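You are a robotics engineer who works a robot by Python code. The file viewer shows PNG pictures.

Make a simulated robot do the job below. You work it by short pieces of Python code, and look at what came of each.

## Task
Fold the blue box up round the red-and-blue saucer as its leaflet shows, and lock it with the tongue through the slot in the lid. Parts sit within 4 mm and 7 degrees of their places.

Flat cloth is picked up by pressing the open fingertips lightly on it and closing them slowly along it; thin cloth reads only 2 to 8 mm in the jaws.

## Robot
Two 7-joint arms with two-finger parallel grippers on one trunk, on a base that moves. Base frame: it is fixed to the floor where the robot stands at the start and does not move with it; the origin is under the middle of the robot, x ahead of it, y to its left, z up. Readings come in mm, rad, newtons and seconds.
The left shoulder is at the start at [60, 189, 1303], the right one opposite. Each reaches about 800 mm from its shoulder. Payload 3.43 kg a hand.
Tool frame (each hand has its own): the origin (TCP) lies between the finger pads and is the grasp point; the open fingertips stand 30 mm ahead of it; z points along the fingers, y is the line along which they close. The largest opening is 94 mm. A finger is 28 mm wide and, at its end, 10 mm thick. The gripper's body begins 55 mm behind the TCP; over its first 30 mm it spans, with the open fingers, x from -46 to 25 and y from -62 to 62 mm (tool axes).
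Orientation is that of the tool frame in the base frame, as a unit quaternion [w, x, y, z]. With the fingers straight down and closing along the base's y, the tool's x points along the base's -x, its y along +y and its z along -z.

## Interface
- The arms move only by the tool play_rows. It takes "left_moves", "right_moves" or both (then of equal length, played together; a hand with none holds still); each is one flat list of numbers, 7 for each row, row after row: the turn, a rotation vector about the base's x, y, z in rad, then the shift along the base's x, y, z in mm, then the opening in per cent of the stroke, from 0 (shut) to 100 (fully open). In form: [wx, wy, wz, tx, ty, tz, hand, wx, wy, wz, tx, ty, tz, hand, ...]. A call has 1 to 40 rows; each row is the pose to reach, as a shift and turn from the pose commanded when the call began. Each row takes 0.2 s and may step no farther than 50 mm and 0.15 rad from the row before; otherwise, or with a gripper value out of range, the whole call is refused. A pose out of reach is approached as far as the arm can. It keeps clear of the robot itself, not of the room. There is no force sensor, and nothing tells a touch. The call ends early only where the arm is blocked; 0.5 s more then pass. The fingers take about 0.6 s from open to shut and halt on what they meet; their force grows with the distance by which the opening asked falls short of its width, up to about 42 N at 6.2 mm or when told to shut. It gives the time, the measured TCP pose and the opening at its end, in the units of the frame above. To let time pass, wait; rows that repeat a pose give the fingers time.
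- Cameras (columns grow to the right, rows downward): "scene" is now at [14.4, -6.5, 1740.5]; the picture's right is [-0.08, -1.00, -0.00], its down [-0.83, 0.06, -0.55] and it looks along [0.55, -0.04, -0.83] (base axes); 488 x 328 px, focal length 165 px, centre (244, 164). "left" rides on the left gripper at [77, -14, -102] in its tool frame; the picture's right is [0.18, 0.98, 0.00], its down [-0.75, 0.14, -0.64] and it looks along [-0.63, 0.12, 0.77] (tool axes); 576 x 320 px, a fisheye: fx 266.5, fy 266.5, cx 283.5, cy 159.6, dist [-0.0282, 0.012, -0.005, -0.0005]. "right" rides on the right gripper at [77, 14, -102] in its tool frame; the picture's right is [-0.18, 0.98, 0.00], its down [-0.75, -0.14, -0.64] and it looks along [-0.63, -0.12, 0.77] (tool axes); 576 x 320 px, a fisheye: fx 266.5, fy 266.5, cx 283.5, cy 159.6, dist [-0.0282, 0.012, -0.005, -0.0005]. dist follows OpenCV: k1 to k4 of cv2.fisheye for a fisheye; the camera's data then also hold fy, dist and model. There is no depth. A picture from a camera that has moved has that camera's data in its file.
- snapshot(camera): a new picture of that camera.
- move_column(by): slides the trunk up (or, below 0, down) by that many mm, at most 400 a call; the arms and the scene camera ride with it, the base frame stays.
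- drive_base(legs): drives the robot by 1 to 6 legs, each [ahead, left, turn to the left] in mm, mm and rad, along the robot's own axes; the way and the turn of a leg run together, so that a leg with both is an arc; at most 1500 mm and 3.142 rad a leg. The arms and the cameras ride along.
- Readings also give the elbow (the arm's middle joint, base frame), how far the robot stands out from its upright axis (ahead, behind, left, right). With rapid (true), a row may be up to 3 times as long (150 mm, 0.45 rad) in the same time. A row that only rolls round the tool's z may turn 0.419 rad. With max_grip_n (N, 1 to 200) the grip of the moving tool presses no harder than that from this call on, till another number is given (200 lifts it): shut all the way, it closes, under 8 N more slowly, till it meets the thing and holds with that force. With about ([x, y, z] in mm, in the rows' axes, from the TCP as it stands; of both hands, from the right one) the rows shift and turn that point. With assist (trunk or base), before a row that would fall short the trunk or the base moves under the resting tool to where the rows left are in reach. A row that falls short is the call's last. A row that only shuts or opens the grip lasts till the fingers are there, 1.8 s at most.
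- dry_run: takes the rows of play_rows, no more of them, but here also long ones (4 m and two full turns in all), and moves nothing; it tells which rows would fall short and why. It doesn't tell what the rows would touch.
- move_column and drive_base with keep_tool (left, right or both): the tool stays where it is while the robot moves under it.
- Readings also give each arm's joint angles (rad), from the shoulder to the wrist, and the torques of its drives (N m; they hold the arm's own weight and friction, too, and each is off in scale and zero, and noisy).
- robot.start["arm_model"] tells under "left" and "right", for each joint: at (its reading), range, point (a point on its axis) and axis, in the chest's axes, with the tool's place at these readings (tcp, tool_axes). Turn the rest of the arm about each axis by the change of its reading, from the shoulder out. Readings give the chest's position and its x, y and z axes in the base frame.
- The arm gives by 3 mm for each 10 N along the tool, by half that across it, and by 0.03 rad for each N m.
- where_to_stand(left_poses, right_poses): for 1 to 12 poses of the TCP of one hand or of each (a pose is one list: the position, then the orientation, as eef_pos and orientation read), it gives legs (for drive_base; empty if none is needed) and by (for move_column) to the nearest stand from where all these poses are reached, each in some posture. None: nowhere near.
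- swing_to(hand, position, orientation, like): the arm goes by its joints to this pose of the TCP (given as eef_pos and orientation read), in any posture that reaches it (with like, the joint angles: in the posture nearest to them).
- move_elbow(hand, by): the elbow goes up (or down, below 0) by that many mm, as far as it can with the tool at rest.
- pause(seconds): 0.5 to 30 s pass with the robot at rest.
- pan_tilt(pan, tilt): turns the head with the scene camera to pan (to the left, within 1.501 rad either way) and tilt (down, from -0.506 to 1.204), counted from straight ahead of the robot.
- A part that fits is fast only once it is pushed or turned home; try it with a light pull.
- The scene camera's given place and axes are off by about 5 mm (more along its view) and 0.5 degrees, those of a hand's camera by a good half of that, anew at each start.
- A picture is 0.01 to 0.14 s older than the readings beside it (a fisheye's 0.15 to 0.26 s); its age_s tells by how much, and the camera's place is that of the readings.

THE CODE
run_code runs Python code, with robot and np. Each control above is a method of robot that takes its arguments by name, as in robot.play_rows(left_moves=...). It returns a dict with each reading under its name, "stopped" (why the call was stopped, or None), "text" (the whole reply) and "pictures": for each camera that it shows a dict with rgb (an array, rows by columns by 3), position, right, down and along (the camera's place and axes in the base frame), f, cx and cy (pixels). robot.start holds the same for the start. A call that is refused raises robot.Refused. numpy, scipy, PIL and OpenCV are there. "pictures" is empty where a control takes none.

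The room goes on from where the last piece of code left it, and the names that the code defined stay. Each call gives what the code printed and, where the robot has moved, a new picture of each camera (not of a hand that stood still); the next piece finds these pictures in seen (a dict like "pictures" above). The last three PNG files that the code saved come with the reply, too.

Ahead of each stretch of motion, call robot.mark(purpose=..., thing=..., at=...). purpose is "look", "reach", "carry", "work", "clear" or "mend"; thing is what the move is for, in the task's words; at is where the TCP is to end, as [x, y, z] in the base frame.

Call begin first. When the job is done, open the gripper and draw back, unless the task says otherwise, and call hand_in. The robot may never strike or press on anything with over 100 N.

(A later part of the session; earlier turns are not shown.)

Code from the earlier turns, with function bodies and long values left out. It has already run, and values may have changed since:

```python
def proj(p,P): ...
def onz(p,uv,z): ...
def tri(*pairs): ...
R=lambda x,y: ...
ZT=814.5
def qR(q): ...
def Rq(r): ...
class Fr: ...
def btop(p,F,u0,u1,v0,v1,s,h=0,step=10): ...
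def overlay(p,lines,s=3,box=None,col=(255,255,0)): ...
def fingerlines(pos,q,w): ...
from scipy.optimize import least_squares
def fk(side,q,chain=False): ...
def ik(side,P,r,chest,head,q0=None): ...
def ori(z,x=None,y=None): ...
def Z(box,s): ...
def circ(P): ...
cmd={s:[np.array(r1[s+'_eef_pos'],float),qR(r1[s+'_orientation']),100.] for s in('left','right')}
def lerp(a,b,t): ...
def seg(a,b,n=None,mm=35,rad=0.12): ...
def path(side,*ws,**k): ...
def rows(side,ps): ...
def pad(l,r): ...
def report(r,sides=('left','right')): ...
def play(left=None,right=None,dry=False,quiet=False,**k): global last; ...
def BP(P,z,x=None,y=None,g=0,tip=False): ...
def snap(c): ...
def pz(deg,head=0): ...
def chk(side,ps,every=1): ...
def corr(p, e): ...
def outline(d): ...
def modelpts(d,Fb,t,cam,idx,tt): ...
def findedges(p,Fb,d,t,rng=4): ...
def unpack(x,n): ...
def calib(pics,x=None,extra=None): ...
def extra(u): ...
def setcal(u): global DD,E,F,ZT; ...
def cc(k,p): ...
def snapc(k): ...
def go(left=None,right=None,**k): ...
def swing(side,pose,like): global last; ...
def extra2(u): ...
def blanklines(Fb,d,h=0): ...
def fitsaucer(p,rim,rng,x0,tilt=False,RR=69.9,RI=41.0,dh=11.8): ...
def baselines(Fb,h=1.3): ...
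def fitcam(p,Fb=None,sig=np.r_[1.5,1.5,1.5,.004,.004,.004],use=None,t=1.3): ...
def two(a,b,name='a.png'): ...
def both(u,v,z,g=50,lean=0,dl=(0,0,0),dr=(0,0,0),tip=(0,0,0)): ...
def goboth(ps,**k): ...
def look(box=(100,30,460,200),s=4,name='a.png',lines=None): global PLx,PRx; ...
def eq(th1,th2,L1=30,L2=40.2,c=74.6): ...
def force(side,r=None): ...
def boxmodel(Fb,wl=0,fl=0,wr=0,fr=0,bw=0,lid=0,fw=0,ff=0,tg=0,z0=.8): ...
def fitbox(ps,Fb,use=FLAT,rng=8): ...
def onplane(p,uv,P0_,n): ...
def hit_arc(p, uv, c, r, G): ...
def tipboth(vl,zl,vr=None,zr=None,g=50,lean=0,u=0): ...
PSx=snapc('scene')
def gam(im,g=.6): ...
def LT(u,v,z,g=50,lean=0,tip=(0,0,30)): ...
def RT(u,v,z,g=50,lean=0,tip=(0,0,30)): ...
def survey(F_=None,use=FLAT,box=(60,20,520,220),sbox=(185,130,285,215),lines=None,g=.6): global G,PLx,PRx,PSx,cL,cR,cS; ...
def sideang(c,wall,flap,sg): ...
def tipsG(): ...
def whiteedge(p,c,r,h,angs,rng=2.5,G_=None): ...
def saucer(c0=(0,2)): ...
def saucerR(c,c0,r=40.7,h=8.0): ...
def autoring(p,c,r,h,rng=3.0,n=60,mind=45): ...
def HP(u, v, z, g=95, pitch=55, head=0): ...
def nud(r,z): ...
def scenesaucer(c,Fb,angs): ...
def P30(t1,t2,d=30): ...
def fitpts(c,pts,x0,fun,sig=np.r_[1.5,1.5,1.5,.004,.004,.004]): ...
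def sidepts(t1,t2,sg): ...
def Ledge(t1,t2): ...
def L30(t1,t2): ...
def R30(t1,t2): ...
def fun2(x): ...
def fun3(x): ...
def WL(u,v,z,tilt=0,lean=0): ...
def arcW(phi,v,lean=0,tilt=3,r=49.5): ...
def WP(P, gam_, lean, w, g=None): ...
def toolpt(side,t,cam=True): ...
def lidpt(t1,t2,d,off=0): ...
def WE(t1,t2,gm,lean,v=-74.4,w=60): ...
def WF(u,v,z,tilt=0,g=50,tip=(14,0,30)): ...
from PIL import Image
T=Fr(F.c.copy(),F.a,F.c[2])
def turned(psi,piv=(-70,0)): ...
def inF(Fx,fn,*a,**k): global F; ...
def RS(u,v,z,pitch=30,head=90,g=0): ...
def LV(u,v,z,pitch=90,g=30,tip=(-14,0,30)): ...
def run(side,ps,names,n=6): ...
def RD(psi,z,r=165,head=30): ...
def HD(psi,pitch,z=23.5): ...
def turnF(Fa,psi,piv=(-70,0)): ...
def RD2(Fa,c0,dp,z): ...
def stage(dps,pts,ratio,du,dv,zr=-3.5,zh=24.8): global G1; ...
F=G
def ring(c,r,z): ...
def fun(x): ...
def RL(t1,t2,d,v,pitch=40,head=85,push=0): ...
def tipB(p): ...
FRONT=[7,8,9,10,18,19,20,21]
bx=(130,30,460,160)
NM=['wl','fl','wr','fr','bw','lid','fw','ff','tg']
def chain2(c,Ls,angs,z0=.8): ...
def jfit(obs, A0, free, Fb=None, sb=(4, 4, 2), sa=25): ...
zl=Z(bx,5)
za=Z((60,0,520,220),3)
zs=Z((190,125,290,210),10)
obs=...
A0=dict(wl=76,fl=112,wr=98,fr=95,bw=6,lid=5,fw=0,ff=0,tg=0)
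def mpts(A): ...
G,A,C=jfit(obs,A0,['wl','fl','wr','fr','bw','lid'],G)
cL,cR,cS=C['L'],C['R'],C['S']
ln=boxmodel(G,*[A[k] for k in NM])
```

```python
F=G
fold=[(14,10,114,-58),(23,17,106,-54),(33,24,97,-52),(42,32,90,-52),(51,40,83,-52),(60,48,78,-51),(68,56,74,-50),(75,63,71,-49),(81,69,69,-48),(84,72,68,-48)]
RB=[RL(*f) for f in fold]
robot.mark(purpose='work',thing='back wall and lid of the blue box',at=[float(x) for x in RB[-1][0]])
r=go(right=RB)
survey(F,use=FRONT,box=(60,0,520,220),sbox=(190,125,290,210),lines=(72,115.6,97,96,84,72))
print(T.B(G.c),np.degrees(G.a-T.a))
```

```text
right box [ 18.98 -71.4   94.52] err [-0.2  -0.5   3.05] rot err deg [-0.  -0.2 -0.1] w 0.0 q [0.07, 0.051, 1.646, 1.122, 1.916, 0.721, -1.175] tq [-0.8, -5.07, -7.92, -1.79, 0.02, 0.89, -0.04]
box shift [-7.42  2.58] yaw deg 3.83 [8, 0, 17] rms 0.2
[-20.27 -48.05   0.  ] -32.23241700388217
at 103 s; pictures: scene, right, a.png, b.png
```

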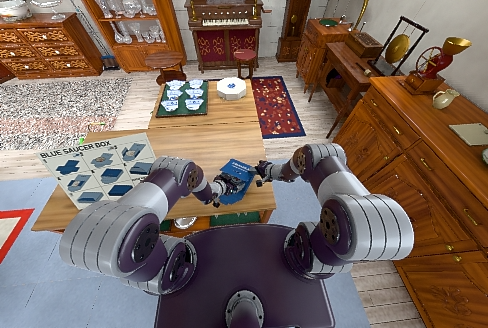

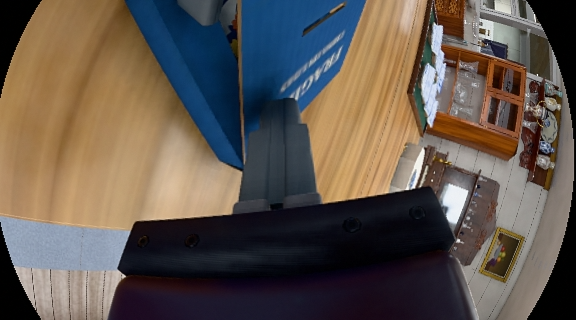

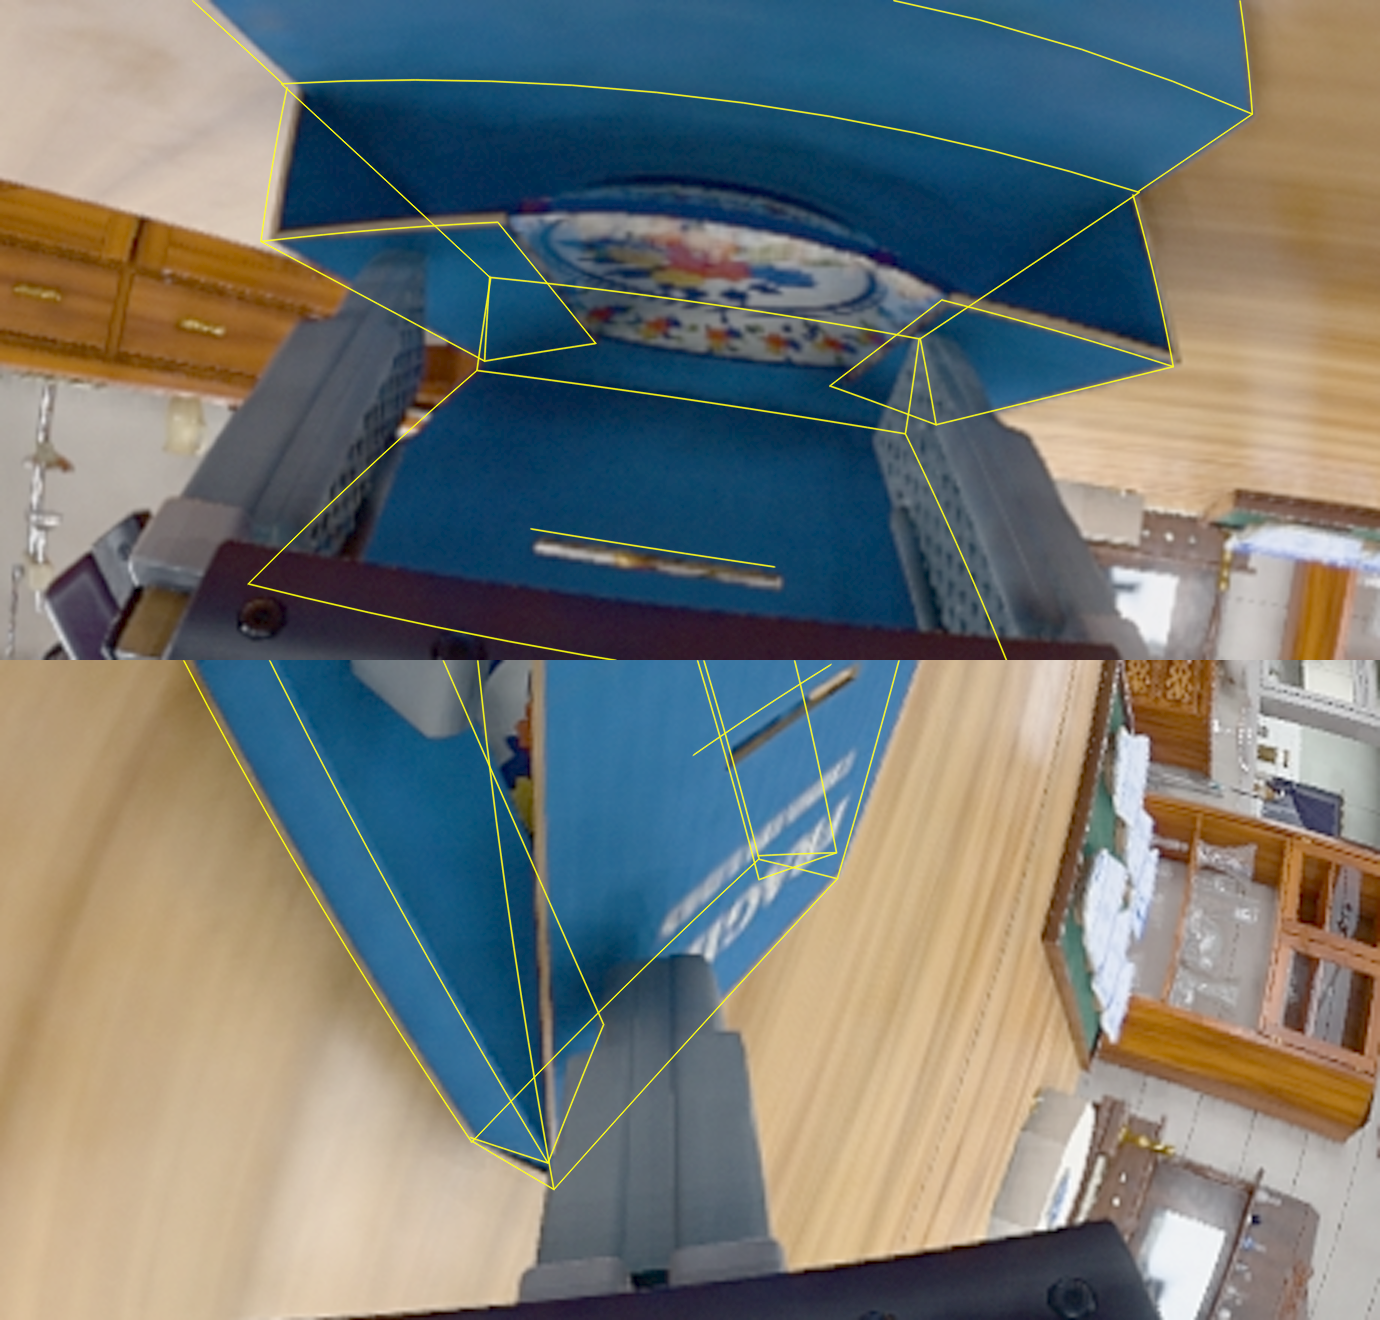

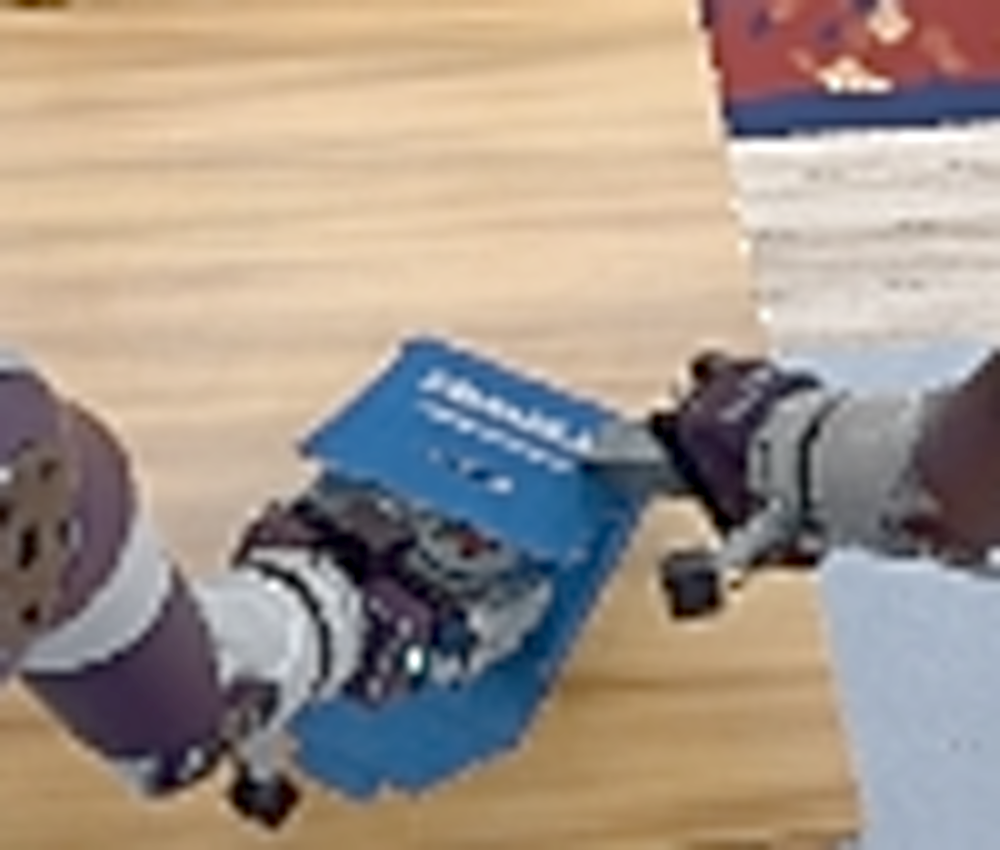

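```python
bx=(120,0,500,215);Image.fromarray(gam(overlay(cL,[],4,bx),.5)).save('a.png')
bx2=(100,0,400,190);Image.fromarray(gam(overlay(cR,[],5,bx2),.6)).save('b.png')
```

```text
at 103 s; pictures: a.png, b.png
```

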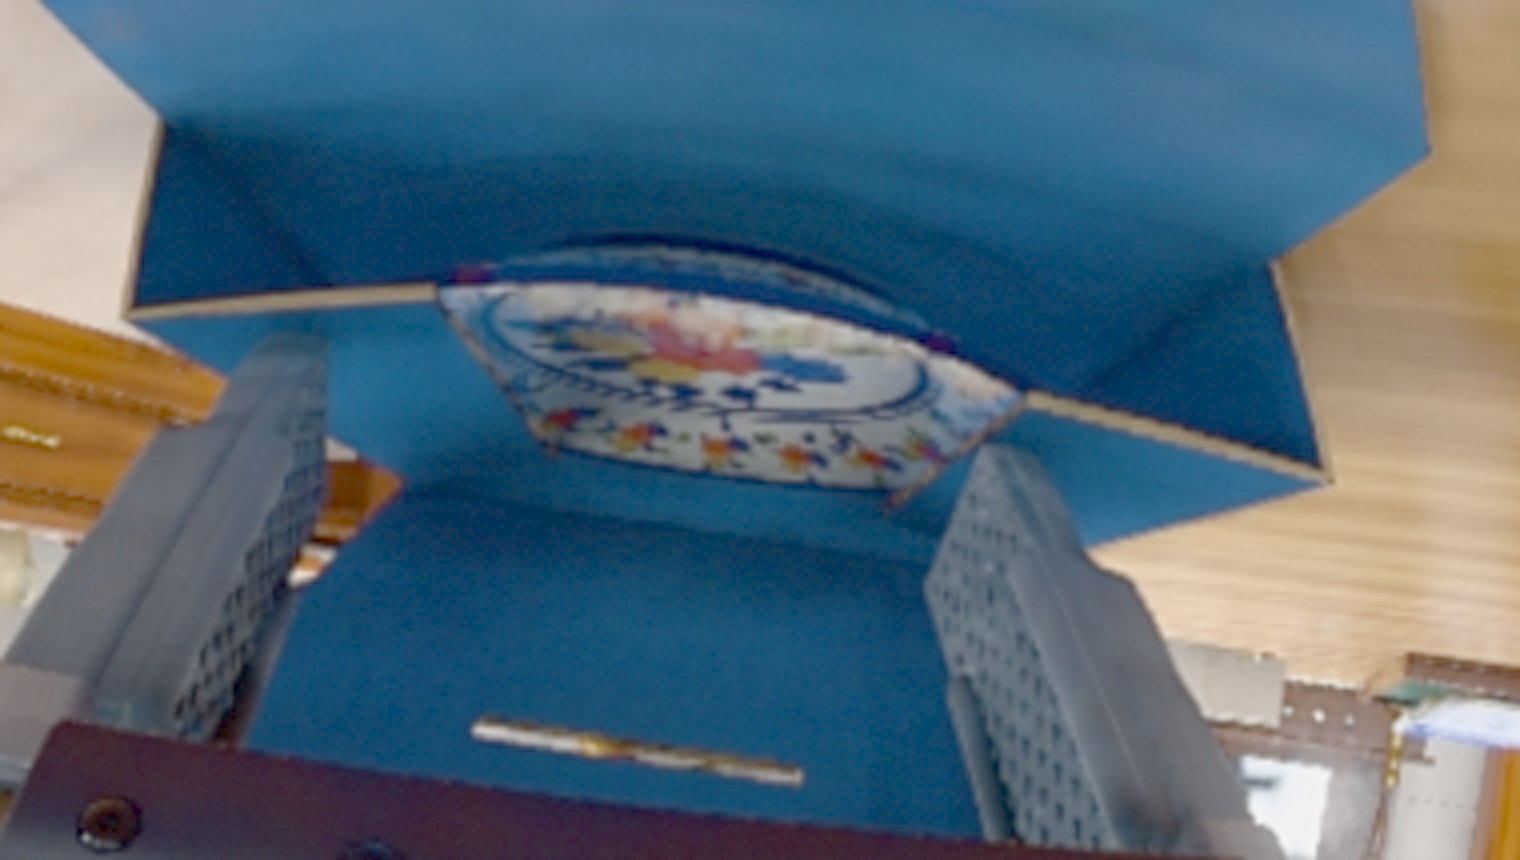

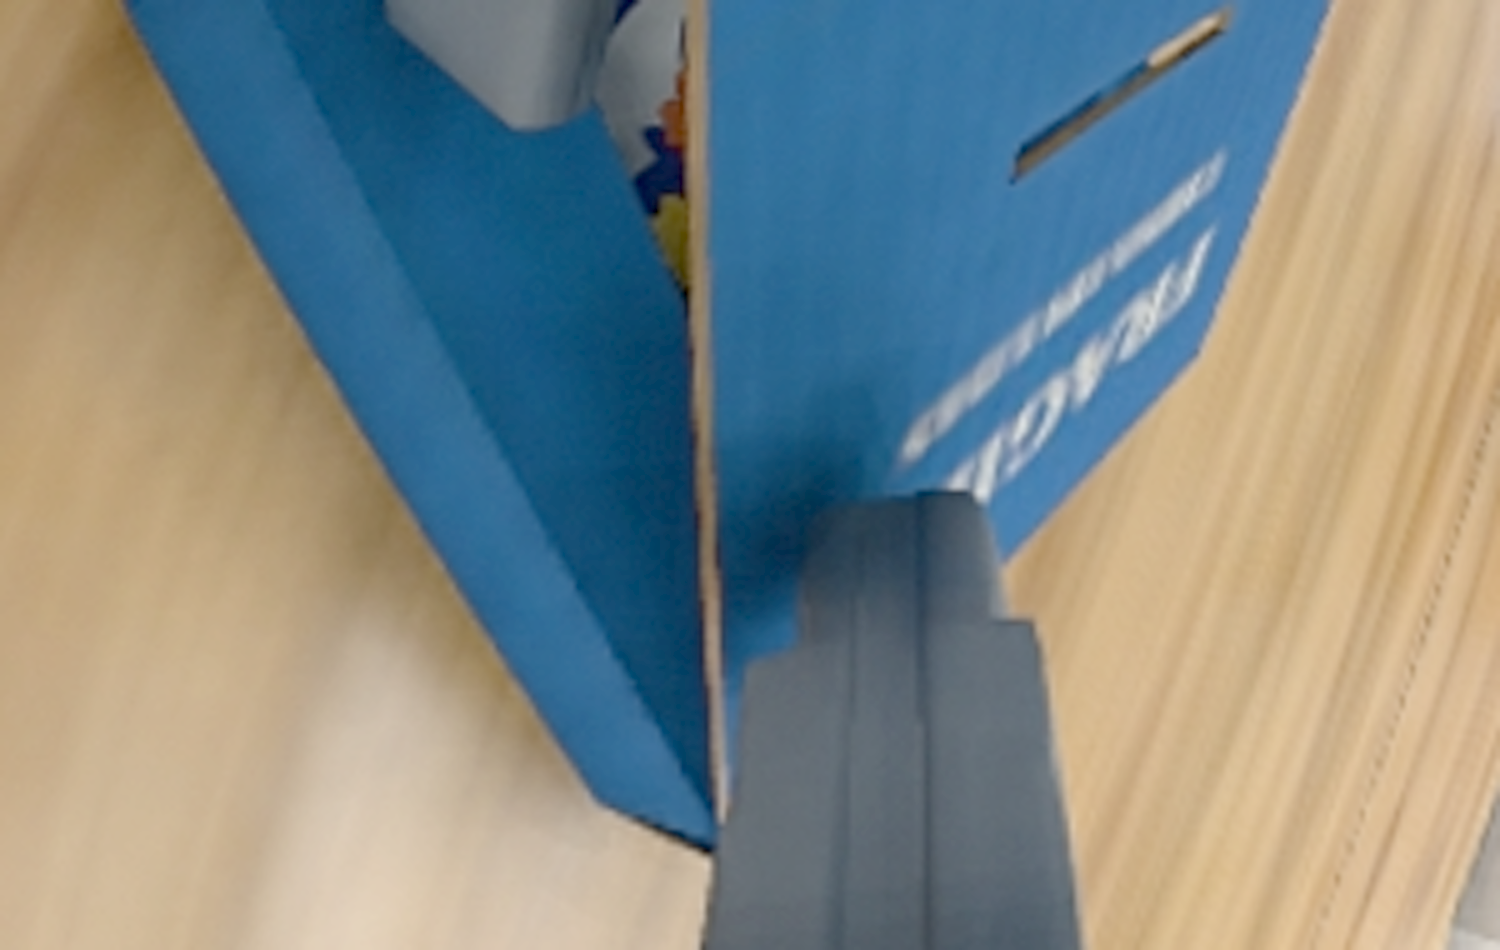

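```python
zl=Z(bx,4);zr=Z(bx2,5)
def O(z,l): return [(n,np.array(z(*p))) for n,p in l]
obs={'L':O(zl,[('r_bn',(160,122)),('r_wn',(127,314)),('r_fn',(438,291)),('r_ff',(553,455)),('l_bn',(1278,263)),('l_wn',(1327,476)),('l_fn',(1028,398)),('l_ff',(885,508)),('l_fw1',(1430,152)),(('r_fw0','r_fw1'),(42,2)),(('l_fw1','l_fe'),(1414,5)),('r_bw1',(402,488)),('r_slot',(473,728)),('l_slot',(802,778))]),
'R':O(zr,[('r_bf',(597,797)),(('r_bn','r_bf'),(125,5)),(('r_wn','r_wf'),(268,5)),(('r_wn','r_wf'),(600,640)),(('r_bw1','r_lid'),(698,10)),(('r_bw1','r_lid'),(712,700)),('r_slot',(1016,166)),('l_slot',(1228,18)),('l_bw1',(1200,356)),(('l_bw1','l_lid'),(1333,3)),(('l_bw1','r_bw1'),(1010,558)),(('r_fn','r_ff'),(640,205))]),
'S':O(zs,[('l_lid',(299,446)),('r_fw1',(527,741)),('l_bw1',(447,340))])}
A0=dict(wl=72,fl=115,wr=97,fr=96,bw=84,lid=68,fw=0,ff=0,tg=0)
G,A,C=jfit(obs,A0,['wl','fl','wr','fr','bw','lid'],G)
print(T.B(G.c),np.degrees(G.a-T.a));cL,cR,cS=C['L'],C['R'],C['S']
for t in ((14,47,30),(14,-47,30)): print('H',toolpt('left',t))
print('R',toolpt('right',(0,0,30)))
def sring(c,pts,r,h):
    P=G.B(onz(c,np.array(pts),ZT+h));s=least_squares(lambda x:np.linalg.norm(P[:,:2]-x,axis=1)-r,[0,0]);print('ring',s.x,s.fun.round(1));return s.x
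sring(cL,[zl(*p) for p in [(492,315),(505,345),(550,372),(640,396),(760,412),(860,413),(915,398),(925,375),(905,352)]],40.7,8)
sring(cL,[zl(*p) for p in [(450,285),(560,281),(680,290),(800,312),(900,340),(1010,392),(580,450),(700,474),(800,487),(880,487)]],66.5,19.3)
ln=boxmodel(G,*[A[k] for k in NM])+[inF(G,ring,(0,0),66.5,19.3),inF(G,ring,(0,0),40.7,8)];two(gam(overlay(cL,ln,3,(60,0,520,220)),.6),gam(overlay(cR,ln,3,(60,0,520,220)),.6))
```

```text
shift [ 2.29  1.24 -0.07] +- [1.01 0.96 0.21] {'wl': (70.9, 0.8), 'fl': (116.3, 0.9), 'wr': (96.1, 0.7), 'fr': (96.8, 0.9), 'bw': (91.1, 1.5), 'lid': (61.6, 1.5)} rms 1.22 max 3.7 14
[-17.68 -48.22   0.  ] -32.30523273603089
H (array([-40.17,  44.45,  25.93]), array([-39.66,  44.3 ,  28.33]))
H (array([-54.98, -48.37,  26.88]), array([-54.6 , -48.51,  29.12]))
R (array([ 22.81, -54.09,  75.24]), array([ 22.62, -54.31,  74.8 ]))
ring [8.73 0.9 ] [ 1.3  0.8  2.6  1.4 -0.5  0.2  0.9  1.9  2.6]
ring [4.46 1.82] [4.8 4.7 4.5 3.6 2.9 0.5 3.3 8.2 9.  0.3]
at 103 s; pictures: a.png
```

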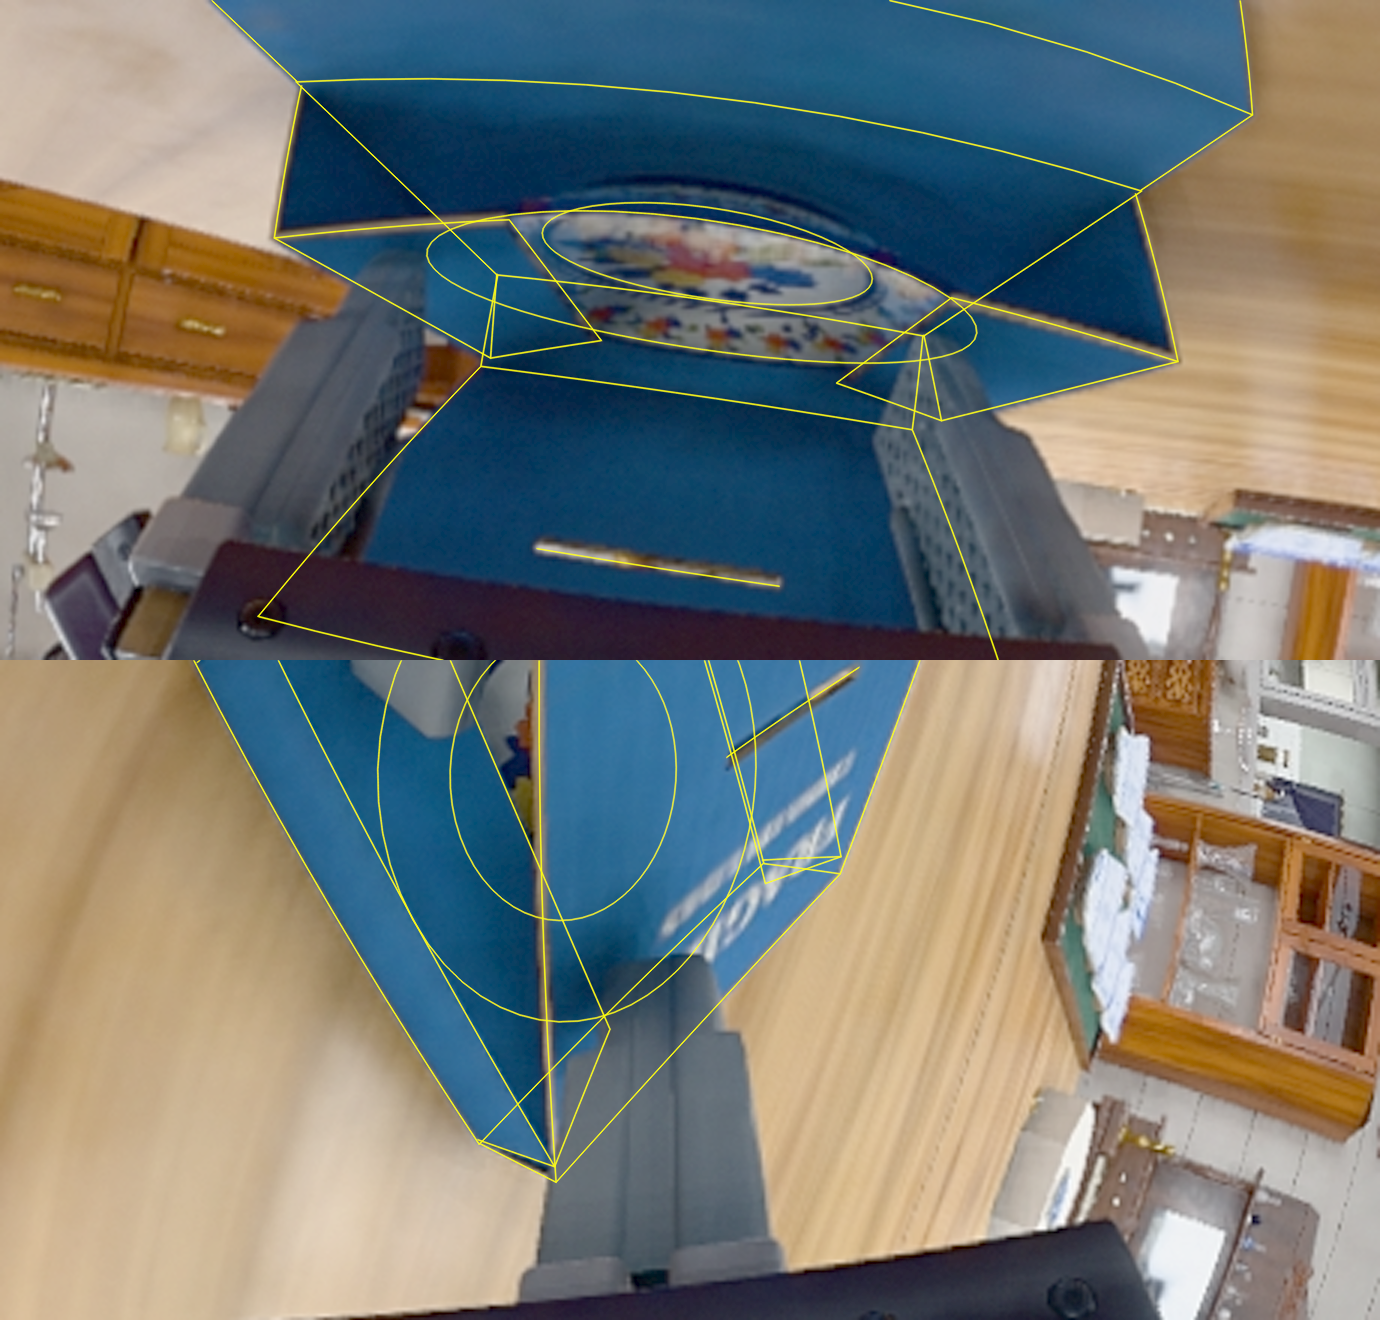

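```python
F=G
cH_=F.B(cmd['left'][0]+cmd['left'][1].apply((14,0,30)));y=F.M.T@cmd['left'][1].apply((0,1,0));hH=np.degrees(np.arctan2(-y[0],y[1]));print(cH_,hH,tipB(cmd['right']))
LB=[];RB=[]
for dl,zh,k,t2,v,pt,push in ((0,28.5,0,66,-53,40,1.5),(5,29.5,.1,68.5,-53,40,1.5),(14,30,.3,71.5,-52,40.5,1.5),(26,30,.55,75.5,-52,41,1.5),(41,30,.8,80,-51,42,1.5),(54,30,1,85,-51,43,1.5),(62,30,1,89,-50,44,2),(64,30,1,90,-50,44,4.5)):
    LB.append(HP(cH_[0]-dl,cH_[1]*(1-k),zh,100,40,hH*(1-k)));RB.append(RL(90.3,t2,66,v,pt,85,push))
print([tipB(p).round(1).tolist() for p in RB])
robot.mark(purpose='work',thing='lid of the blue box',at=[float(x) for x in RB[-1][0]])
r=go(LB,RB)
survey(F,use=FRONT,box=(60,0,520,220),sbox=(190,125,290,210),lines=(80,100,92,88,90,90))
print(T.B(G.c),np.degrees(G.a-T.a))
```

```text
[-48.64  -2.41  23.5 ] -9.311445365621257 [ 22.95 -53.59  72.18]
[[18.6, -53.0, 69.8], [16.9, -53.0, 66.9], [15.0, -52.0, 63.2], [12.9, -52.0, 58.0], [11.0, -51.0, 51.9], [9.5, -51.0, 44.9], [8.9, -50.0, 38.7], [8.8, -50.0, 34.9]]
left box [-126.7    -0.26   58.72] err [-0.08 -0.26 -1.29] rot err deg [ 0.  -0.2  0. ] w 93.7 q [-0.325, 0.124, 1.635, 1.515, -0.197, -1.007, -0.033] tq [0.4, -7.01, -7.06, -0.23, -0.09, -0.98, -0.03]
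right box [  6.33 -70.13  61.12] err [-0.61  1.37  5.34] rot err deg [ 0.5 -0.2 -0.4] w 0.0 q [0.019, 0.279, 1.47, 1.18, 1.993, 0.705, -1.309] tq [-0.58, -2.61, -3.82, 0.03, -0.51, -0.78, -0.01]
box shift [-3.89  2.45] yaw deg -0.78 [22, 0, 6] rms 0.36
[-19.65 -44.08   0.  ] -33.0838719186148
at 105 s; pictures: scene, right, left, a.png, b.png
```

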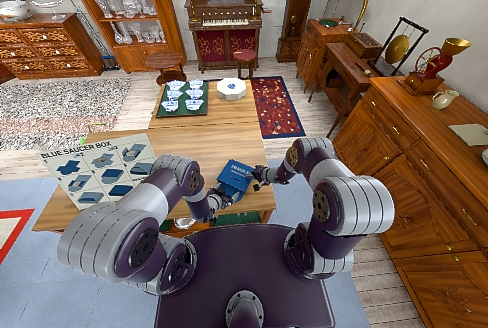

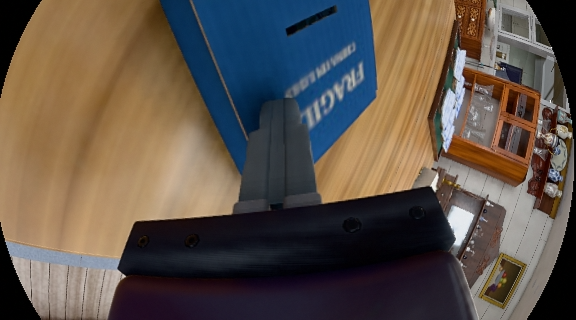

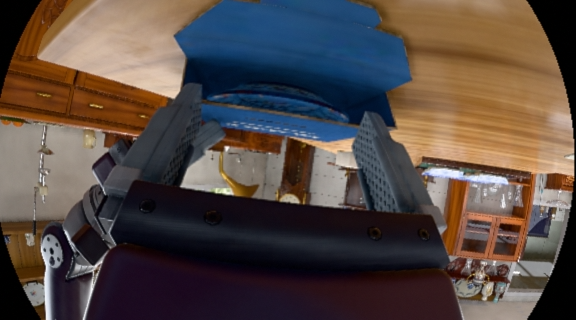

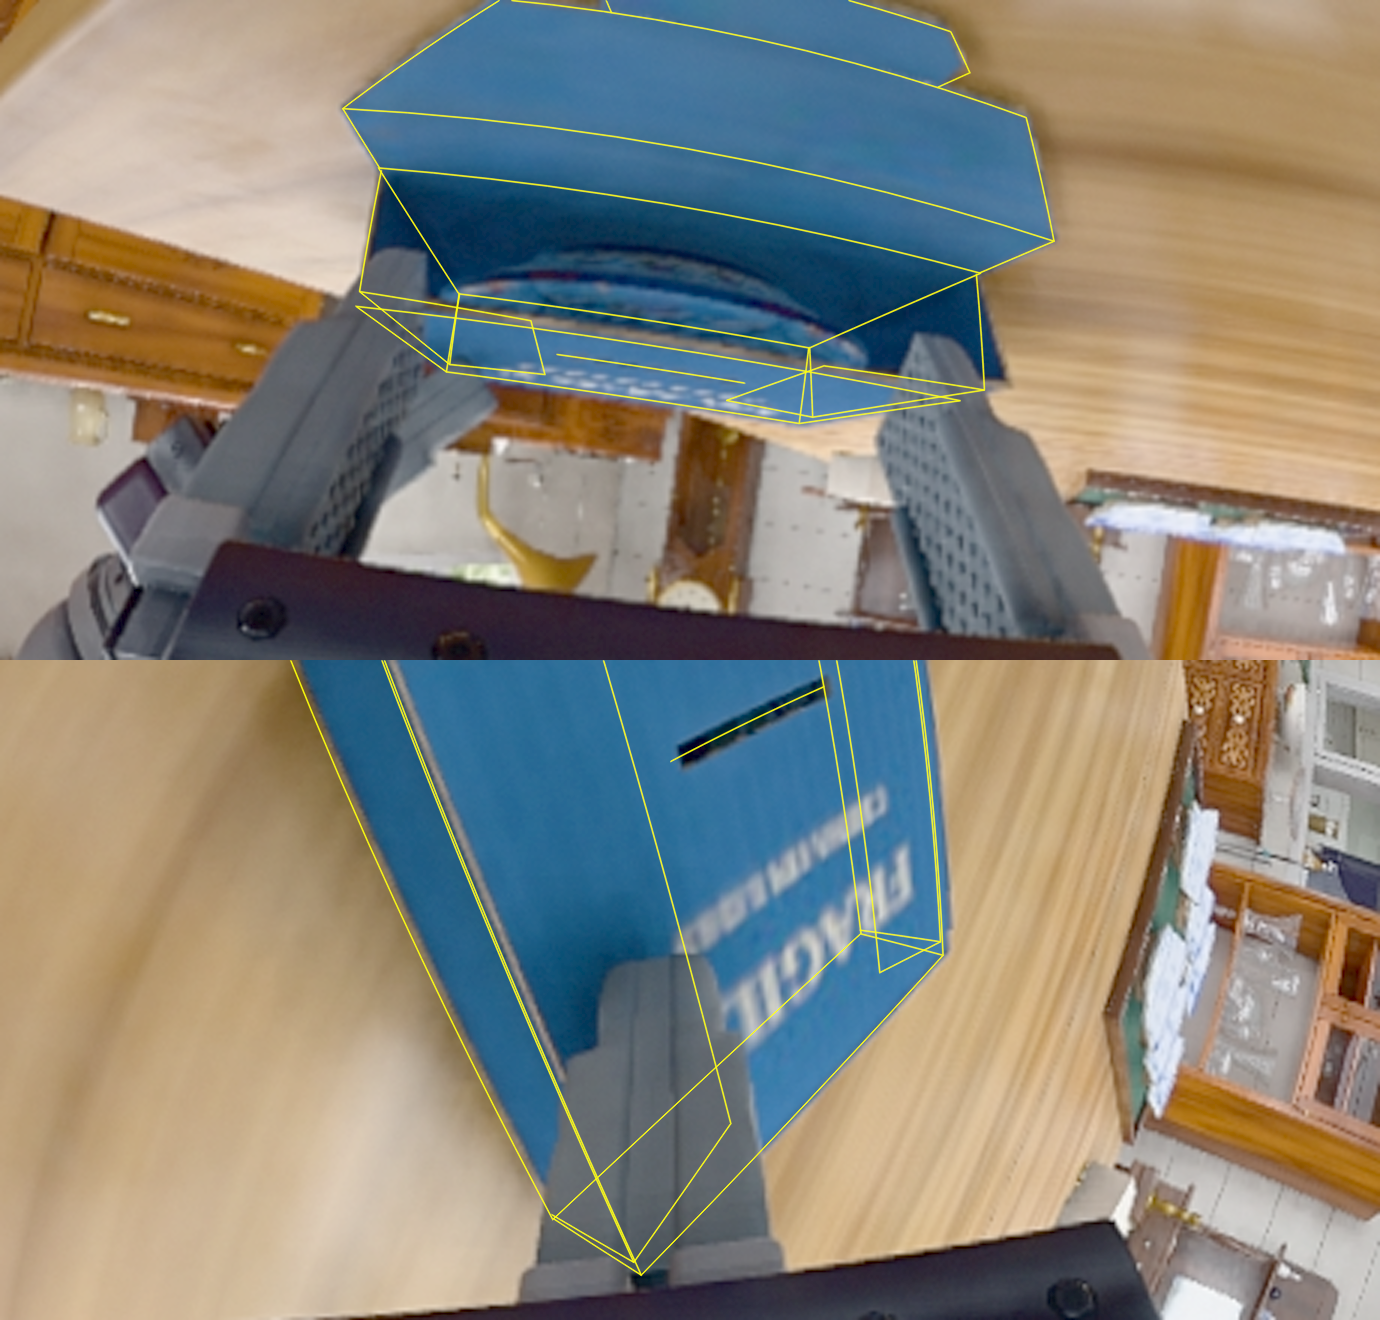

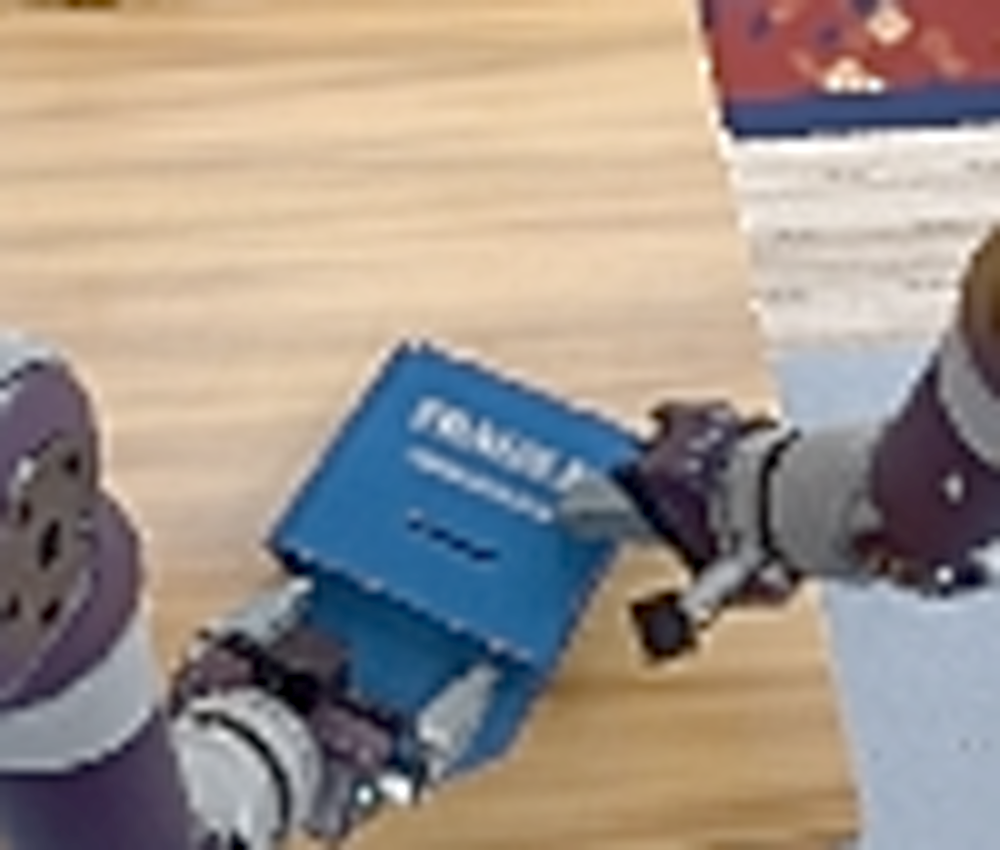

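```python
bx=(160,0,430,150);Image.fromarray(gam(overlay(cL,[],6,bx),.45)).save('a.png')
bx2=(140,0,400,190);Image.fromarray(gam(overlay(cR,[],5,bx2),.6)).save('b.png')
```

```text
at 105 s; pictures: a.png, b.png
```

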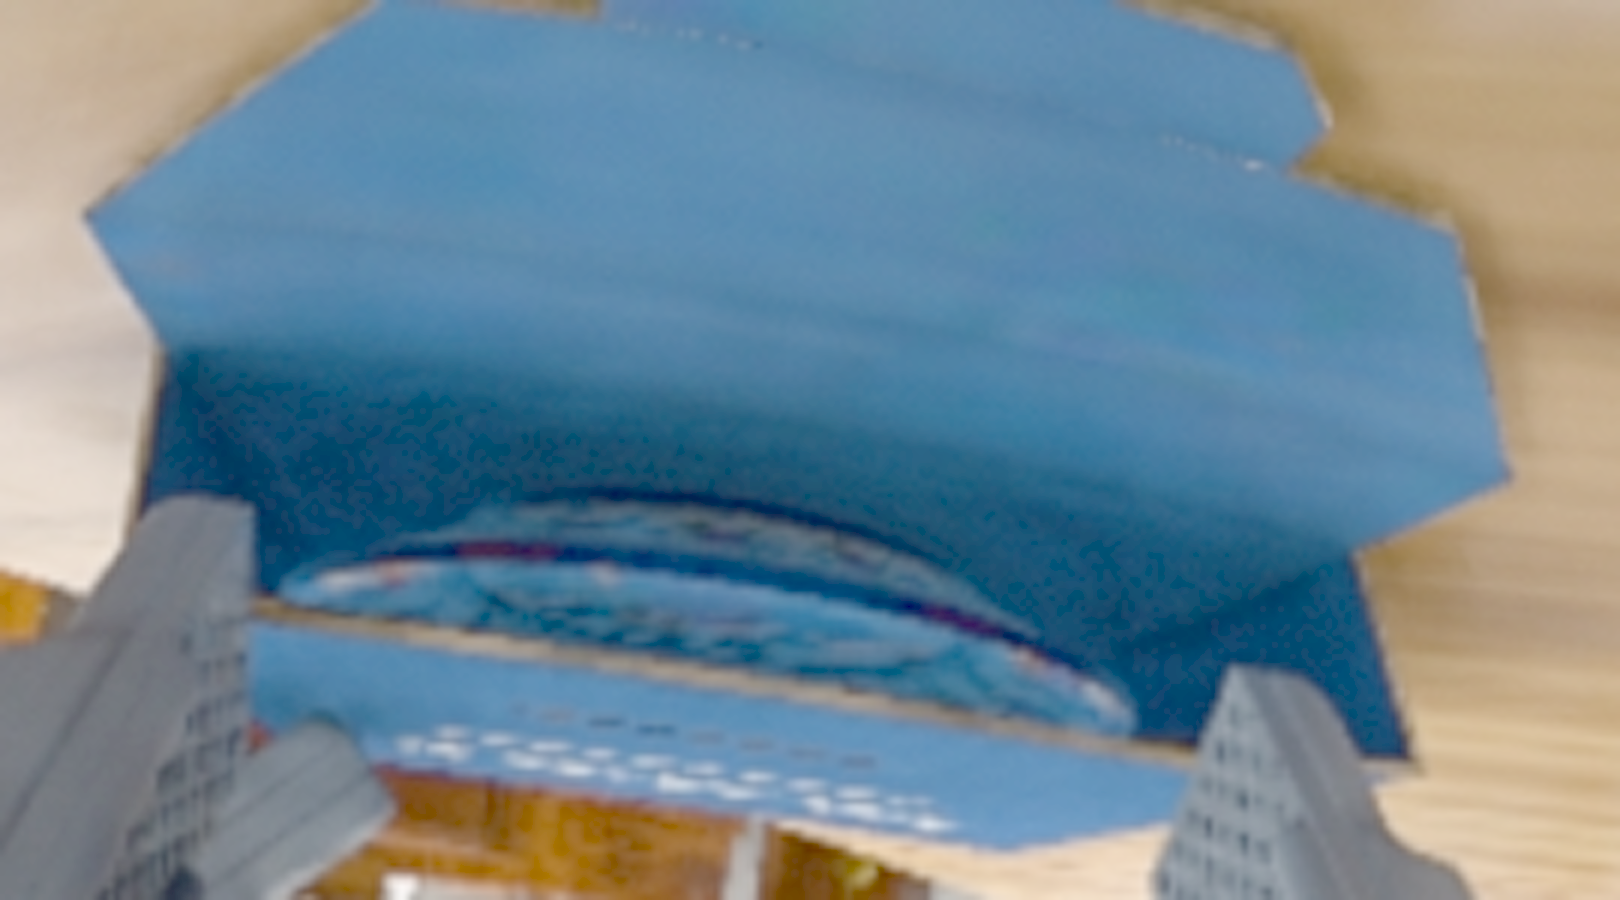

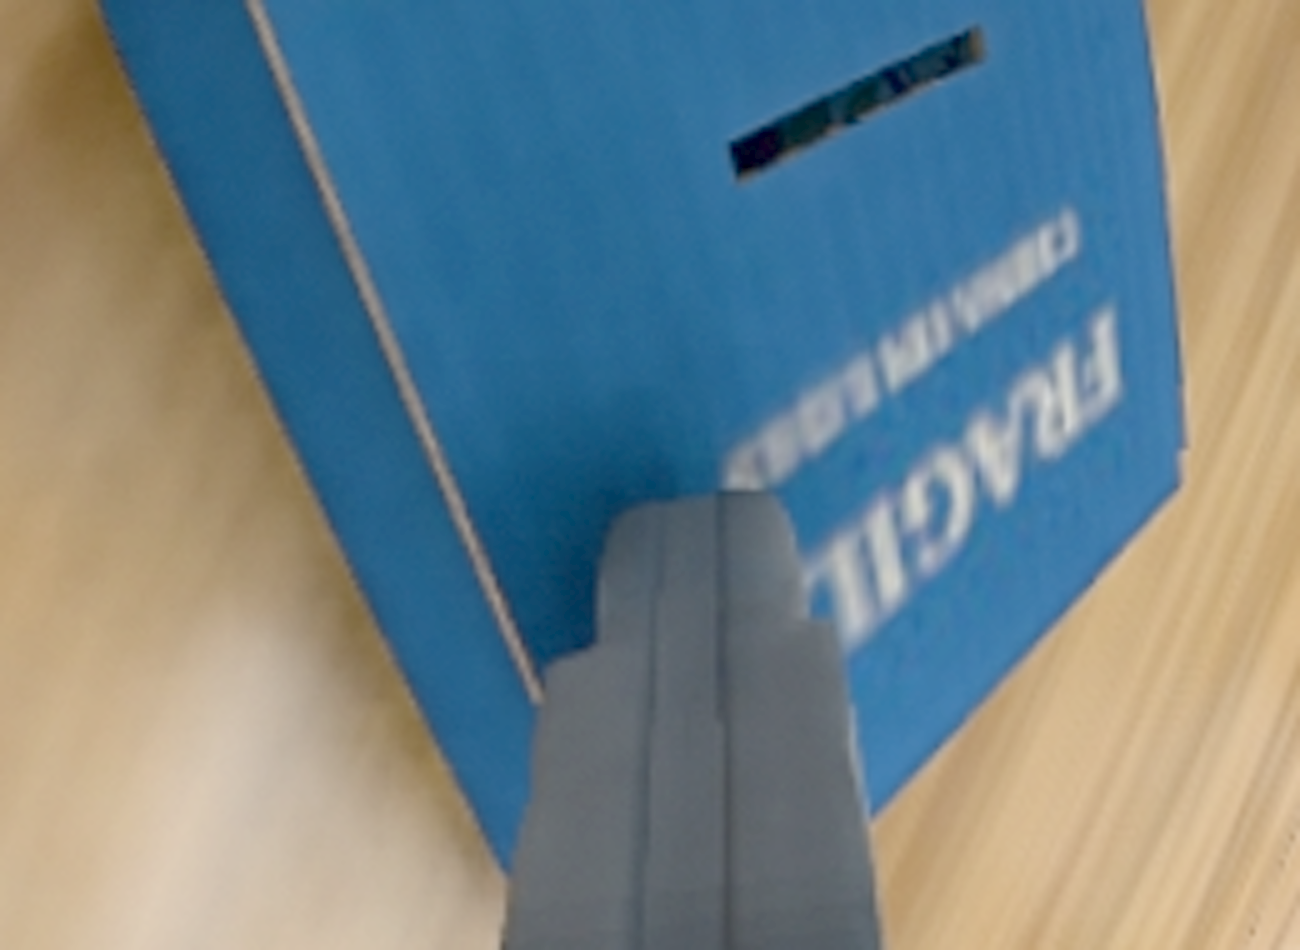

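```python
zl=Z(bx,6);zr=Z(bx2,5)
obs={'L':O(zl,[('r_bn',(163,347)),(('r_bn','r_wn'),(135,520)),('l_bn',(1358,553)),('l_wn',(1412,764)),('l_fw1',(1510,476)),('r_fw1',(87,215)),('l_fe',(1455,233)),(('r_fw1','r_fe'),(372,5)),(('r_fe','l_fe'),(590,18)),(('r_lid','l_lid'),(260,609)),(('r_lid','l_lid'),(1185,753)),('l_bw1',(1005,850)),(('r_bw1','l_bw1'),(400,770))]),
'R':O(zr,[(('r_bn','r_bf'),(99,5)),(('r_bn','r_bf'),(505,870)),(('r_bw1','r_lid'),(254,5)),(('r_bw1','r_lid'),(538,695)),('r_slot',(732,163)),('l_slot',(982,42)),('l_bw1',(1182,487)),(('l_bw1','r_bw1'),(875,815)),('l_wf',(1186,443)),(('l_wf','l_wn'),(1143,5))]),
'S':O(zs,[('l_wn',(265,548)),('r_fw1',(515,745)),('r_lid',(543,668))])}
A0=dict(wl=70,fl=110,wr=92,fr=88,bw=90,lid=90,fw=0,ff=0,tg=0)
G,A,C=jfit(obs,A0,['wl','wr','bw','lid'],G)
print(T.B(G.c),np.degrees(G.a-T.a));cL,cR,cS=C['L'],C['R'],C['S']
for t in ((14,47,30),(14,-47,30)): print('H',toolpt('left',t))
print('R',toolpt('right',(0,0,30)))
print('slot',G.B(onz(cR,np.array([zr(*p) for p in [(727,145),(737,183),(978,26),(986,57)]]),ZT+34.3)))
def sfit(c,pts,r=66.5,h=19.3):
    pts=np.array(pts);a=np.linspace(0,2*np.pi,1441)
    def f(x):
        q=proj(c,G.W(np.c_[x[0]+r*np.cos(a),x[1]+r*np.sin(a),np.full(len(a),x[2])]))
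        return np.r_[[np.linalg.norm(q-p,axis=1).min()/.5 for p in pts],(x[2]-h)/.5]
    s=least_squares(f,[.3,.3,h],diff_step=None,x_scale=1,loss='soft_l1',jac='3-point');print('saucer',s.x,s.fun.round(1));return s.x
x=sfit(cL,[zl(*p) for p in [(280,590),(320,572),(400,560),(520,558),(700,572),(850,602),(1000,642),(1090,678),(1130,705),(1135,725)]])
ln=boxmodel(G,*[A[k] for k in NM])+[inF(G,ring,x[:2],66.5,x[2])];Image.fromarray(gam(overlay(cL,ln,6,bx),.45)).save('a.png');Image.fromarray(gam(overlay(cR,ln[:-1],5,bx2),.6)).save('b.png')
```

```text
shift [-0.63  0.59  0.33] +- [1.04 1.04 0.2 ] {'wl': (67.1, 2.1), 'wr': (93.6, 1.6), 'bw': (90.3, 2.0), 'lid': (90.5, 2.0)} rms 1.09 max 3.0 37
[-19.86 -43.23   0.  ] -32.74958819936462
H (array([-108.48,   42.87,   28.77]), array([-108.61,   43.06,   30.47]))
H (array([-107.67,  -51.13,   28.74]), array([-107.79,  -50.94,   30.31]))
R (array([ 13.36, -51.43,  40.46]), array([ 13.46, -52.15,  38.64]))
slot [[-31.41 -28.02  34.3 ]
 [-26.65 -28.01  34.3 ]
 [-31.31  24.34  34.3 ]
 [-26.47  24.91  34.3 ]]
saucer [-6.76  0.08 20.85] [0.5 0.2 0.2 0.2 0.6 0.7 0.7 0.4 0.3 0.4 3.1]
at 105 s; pictures: a.png, b.png
```

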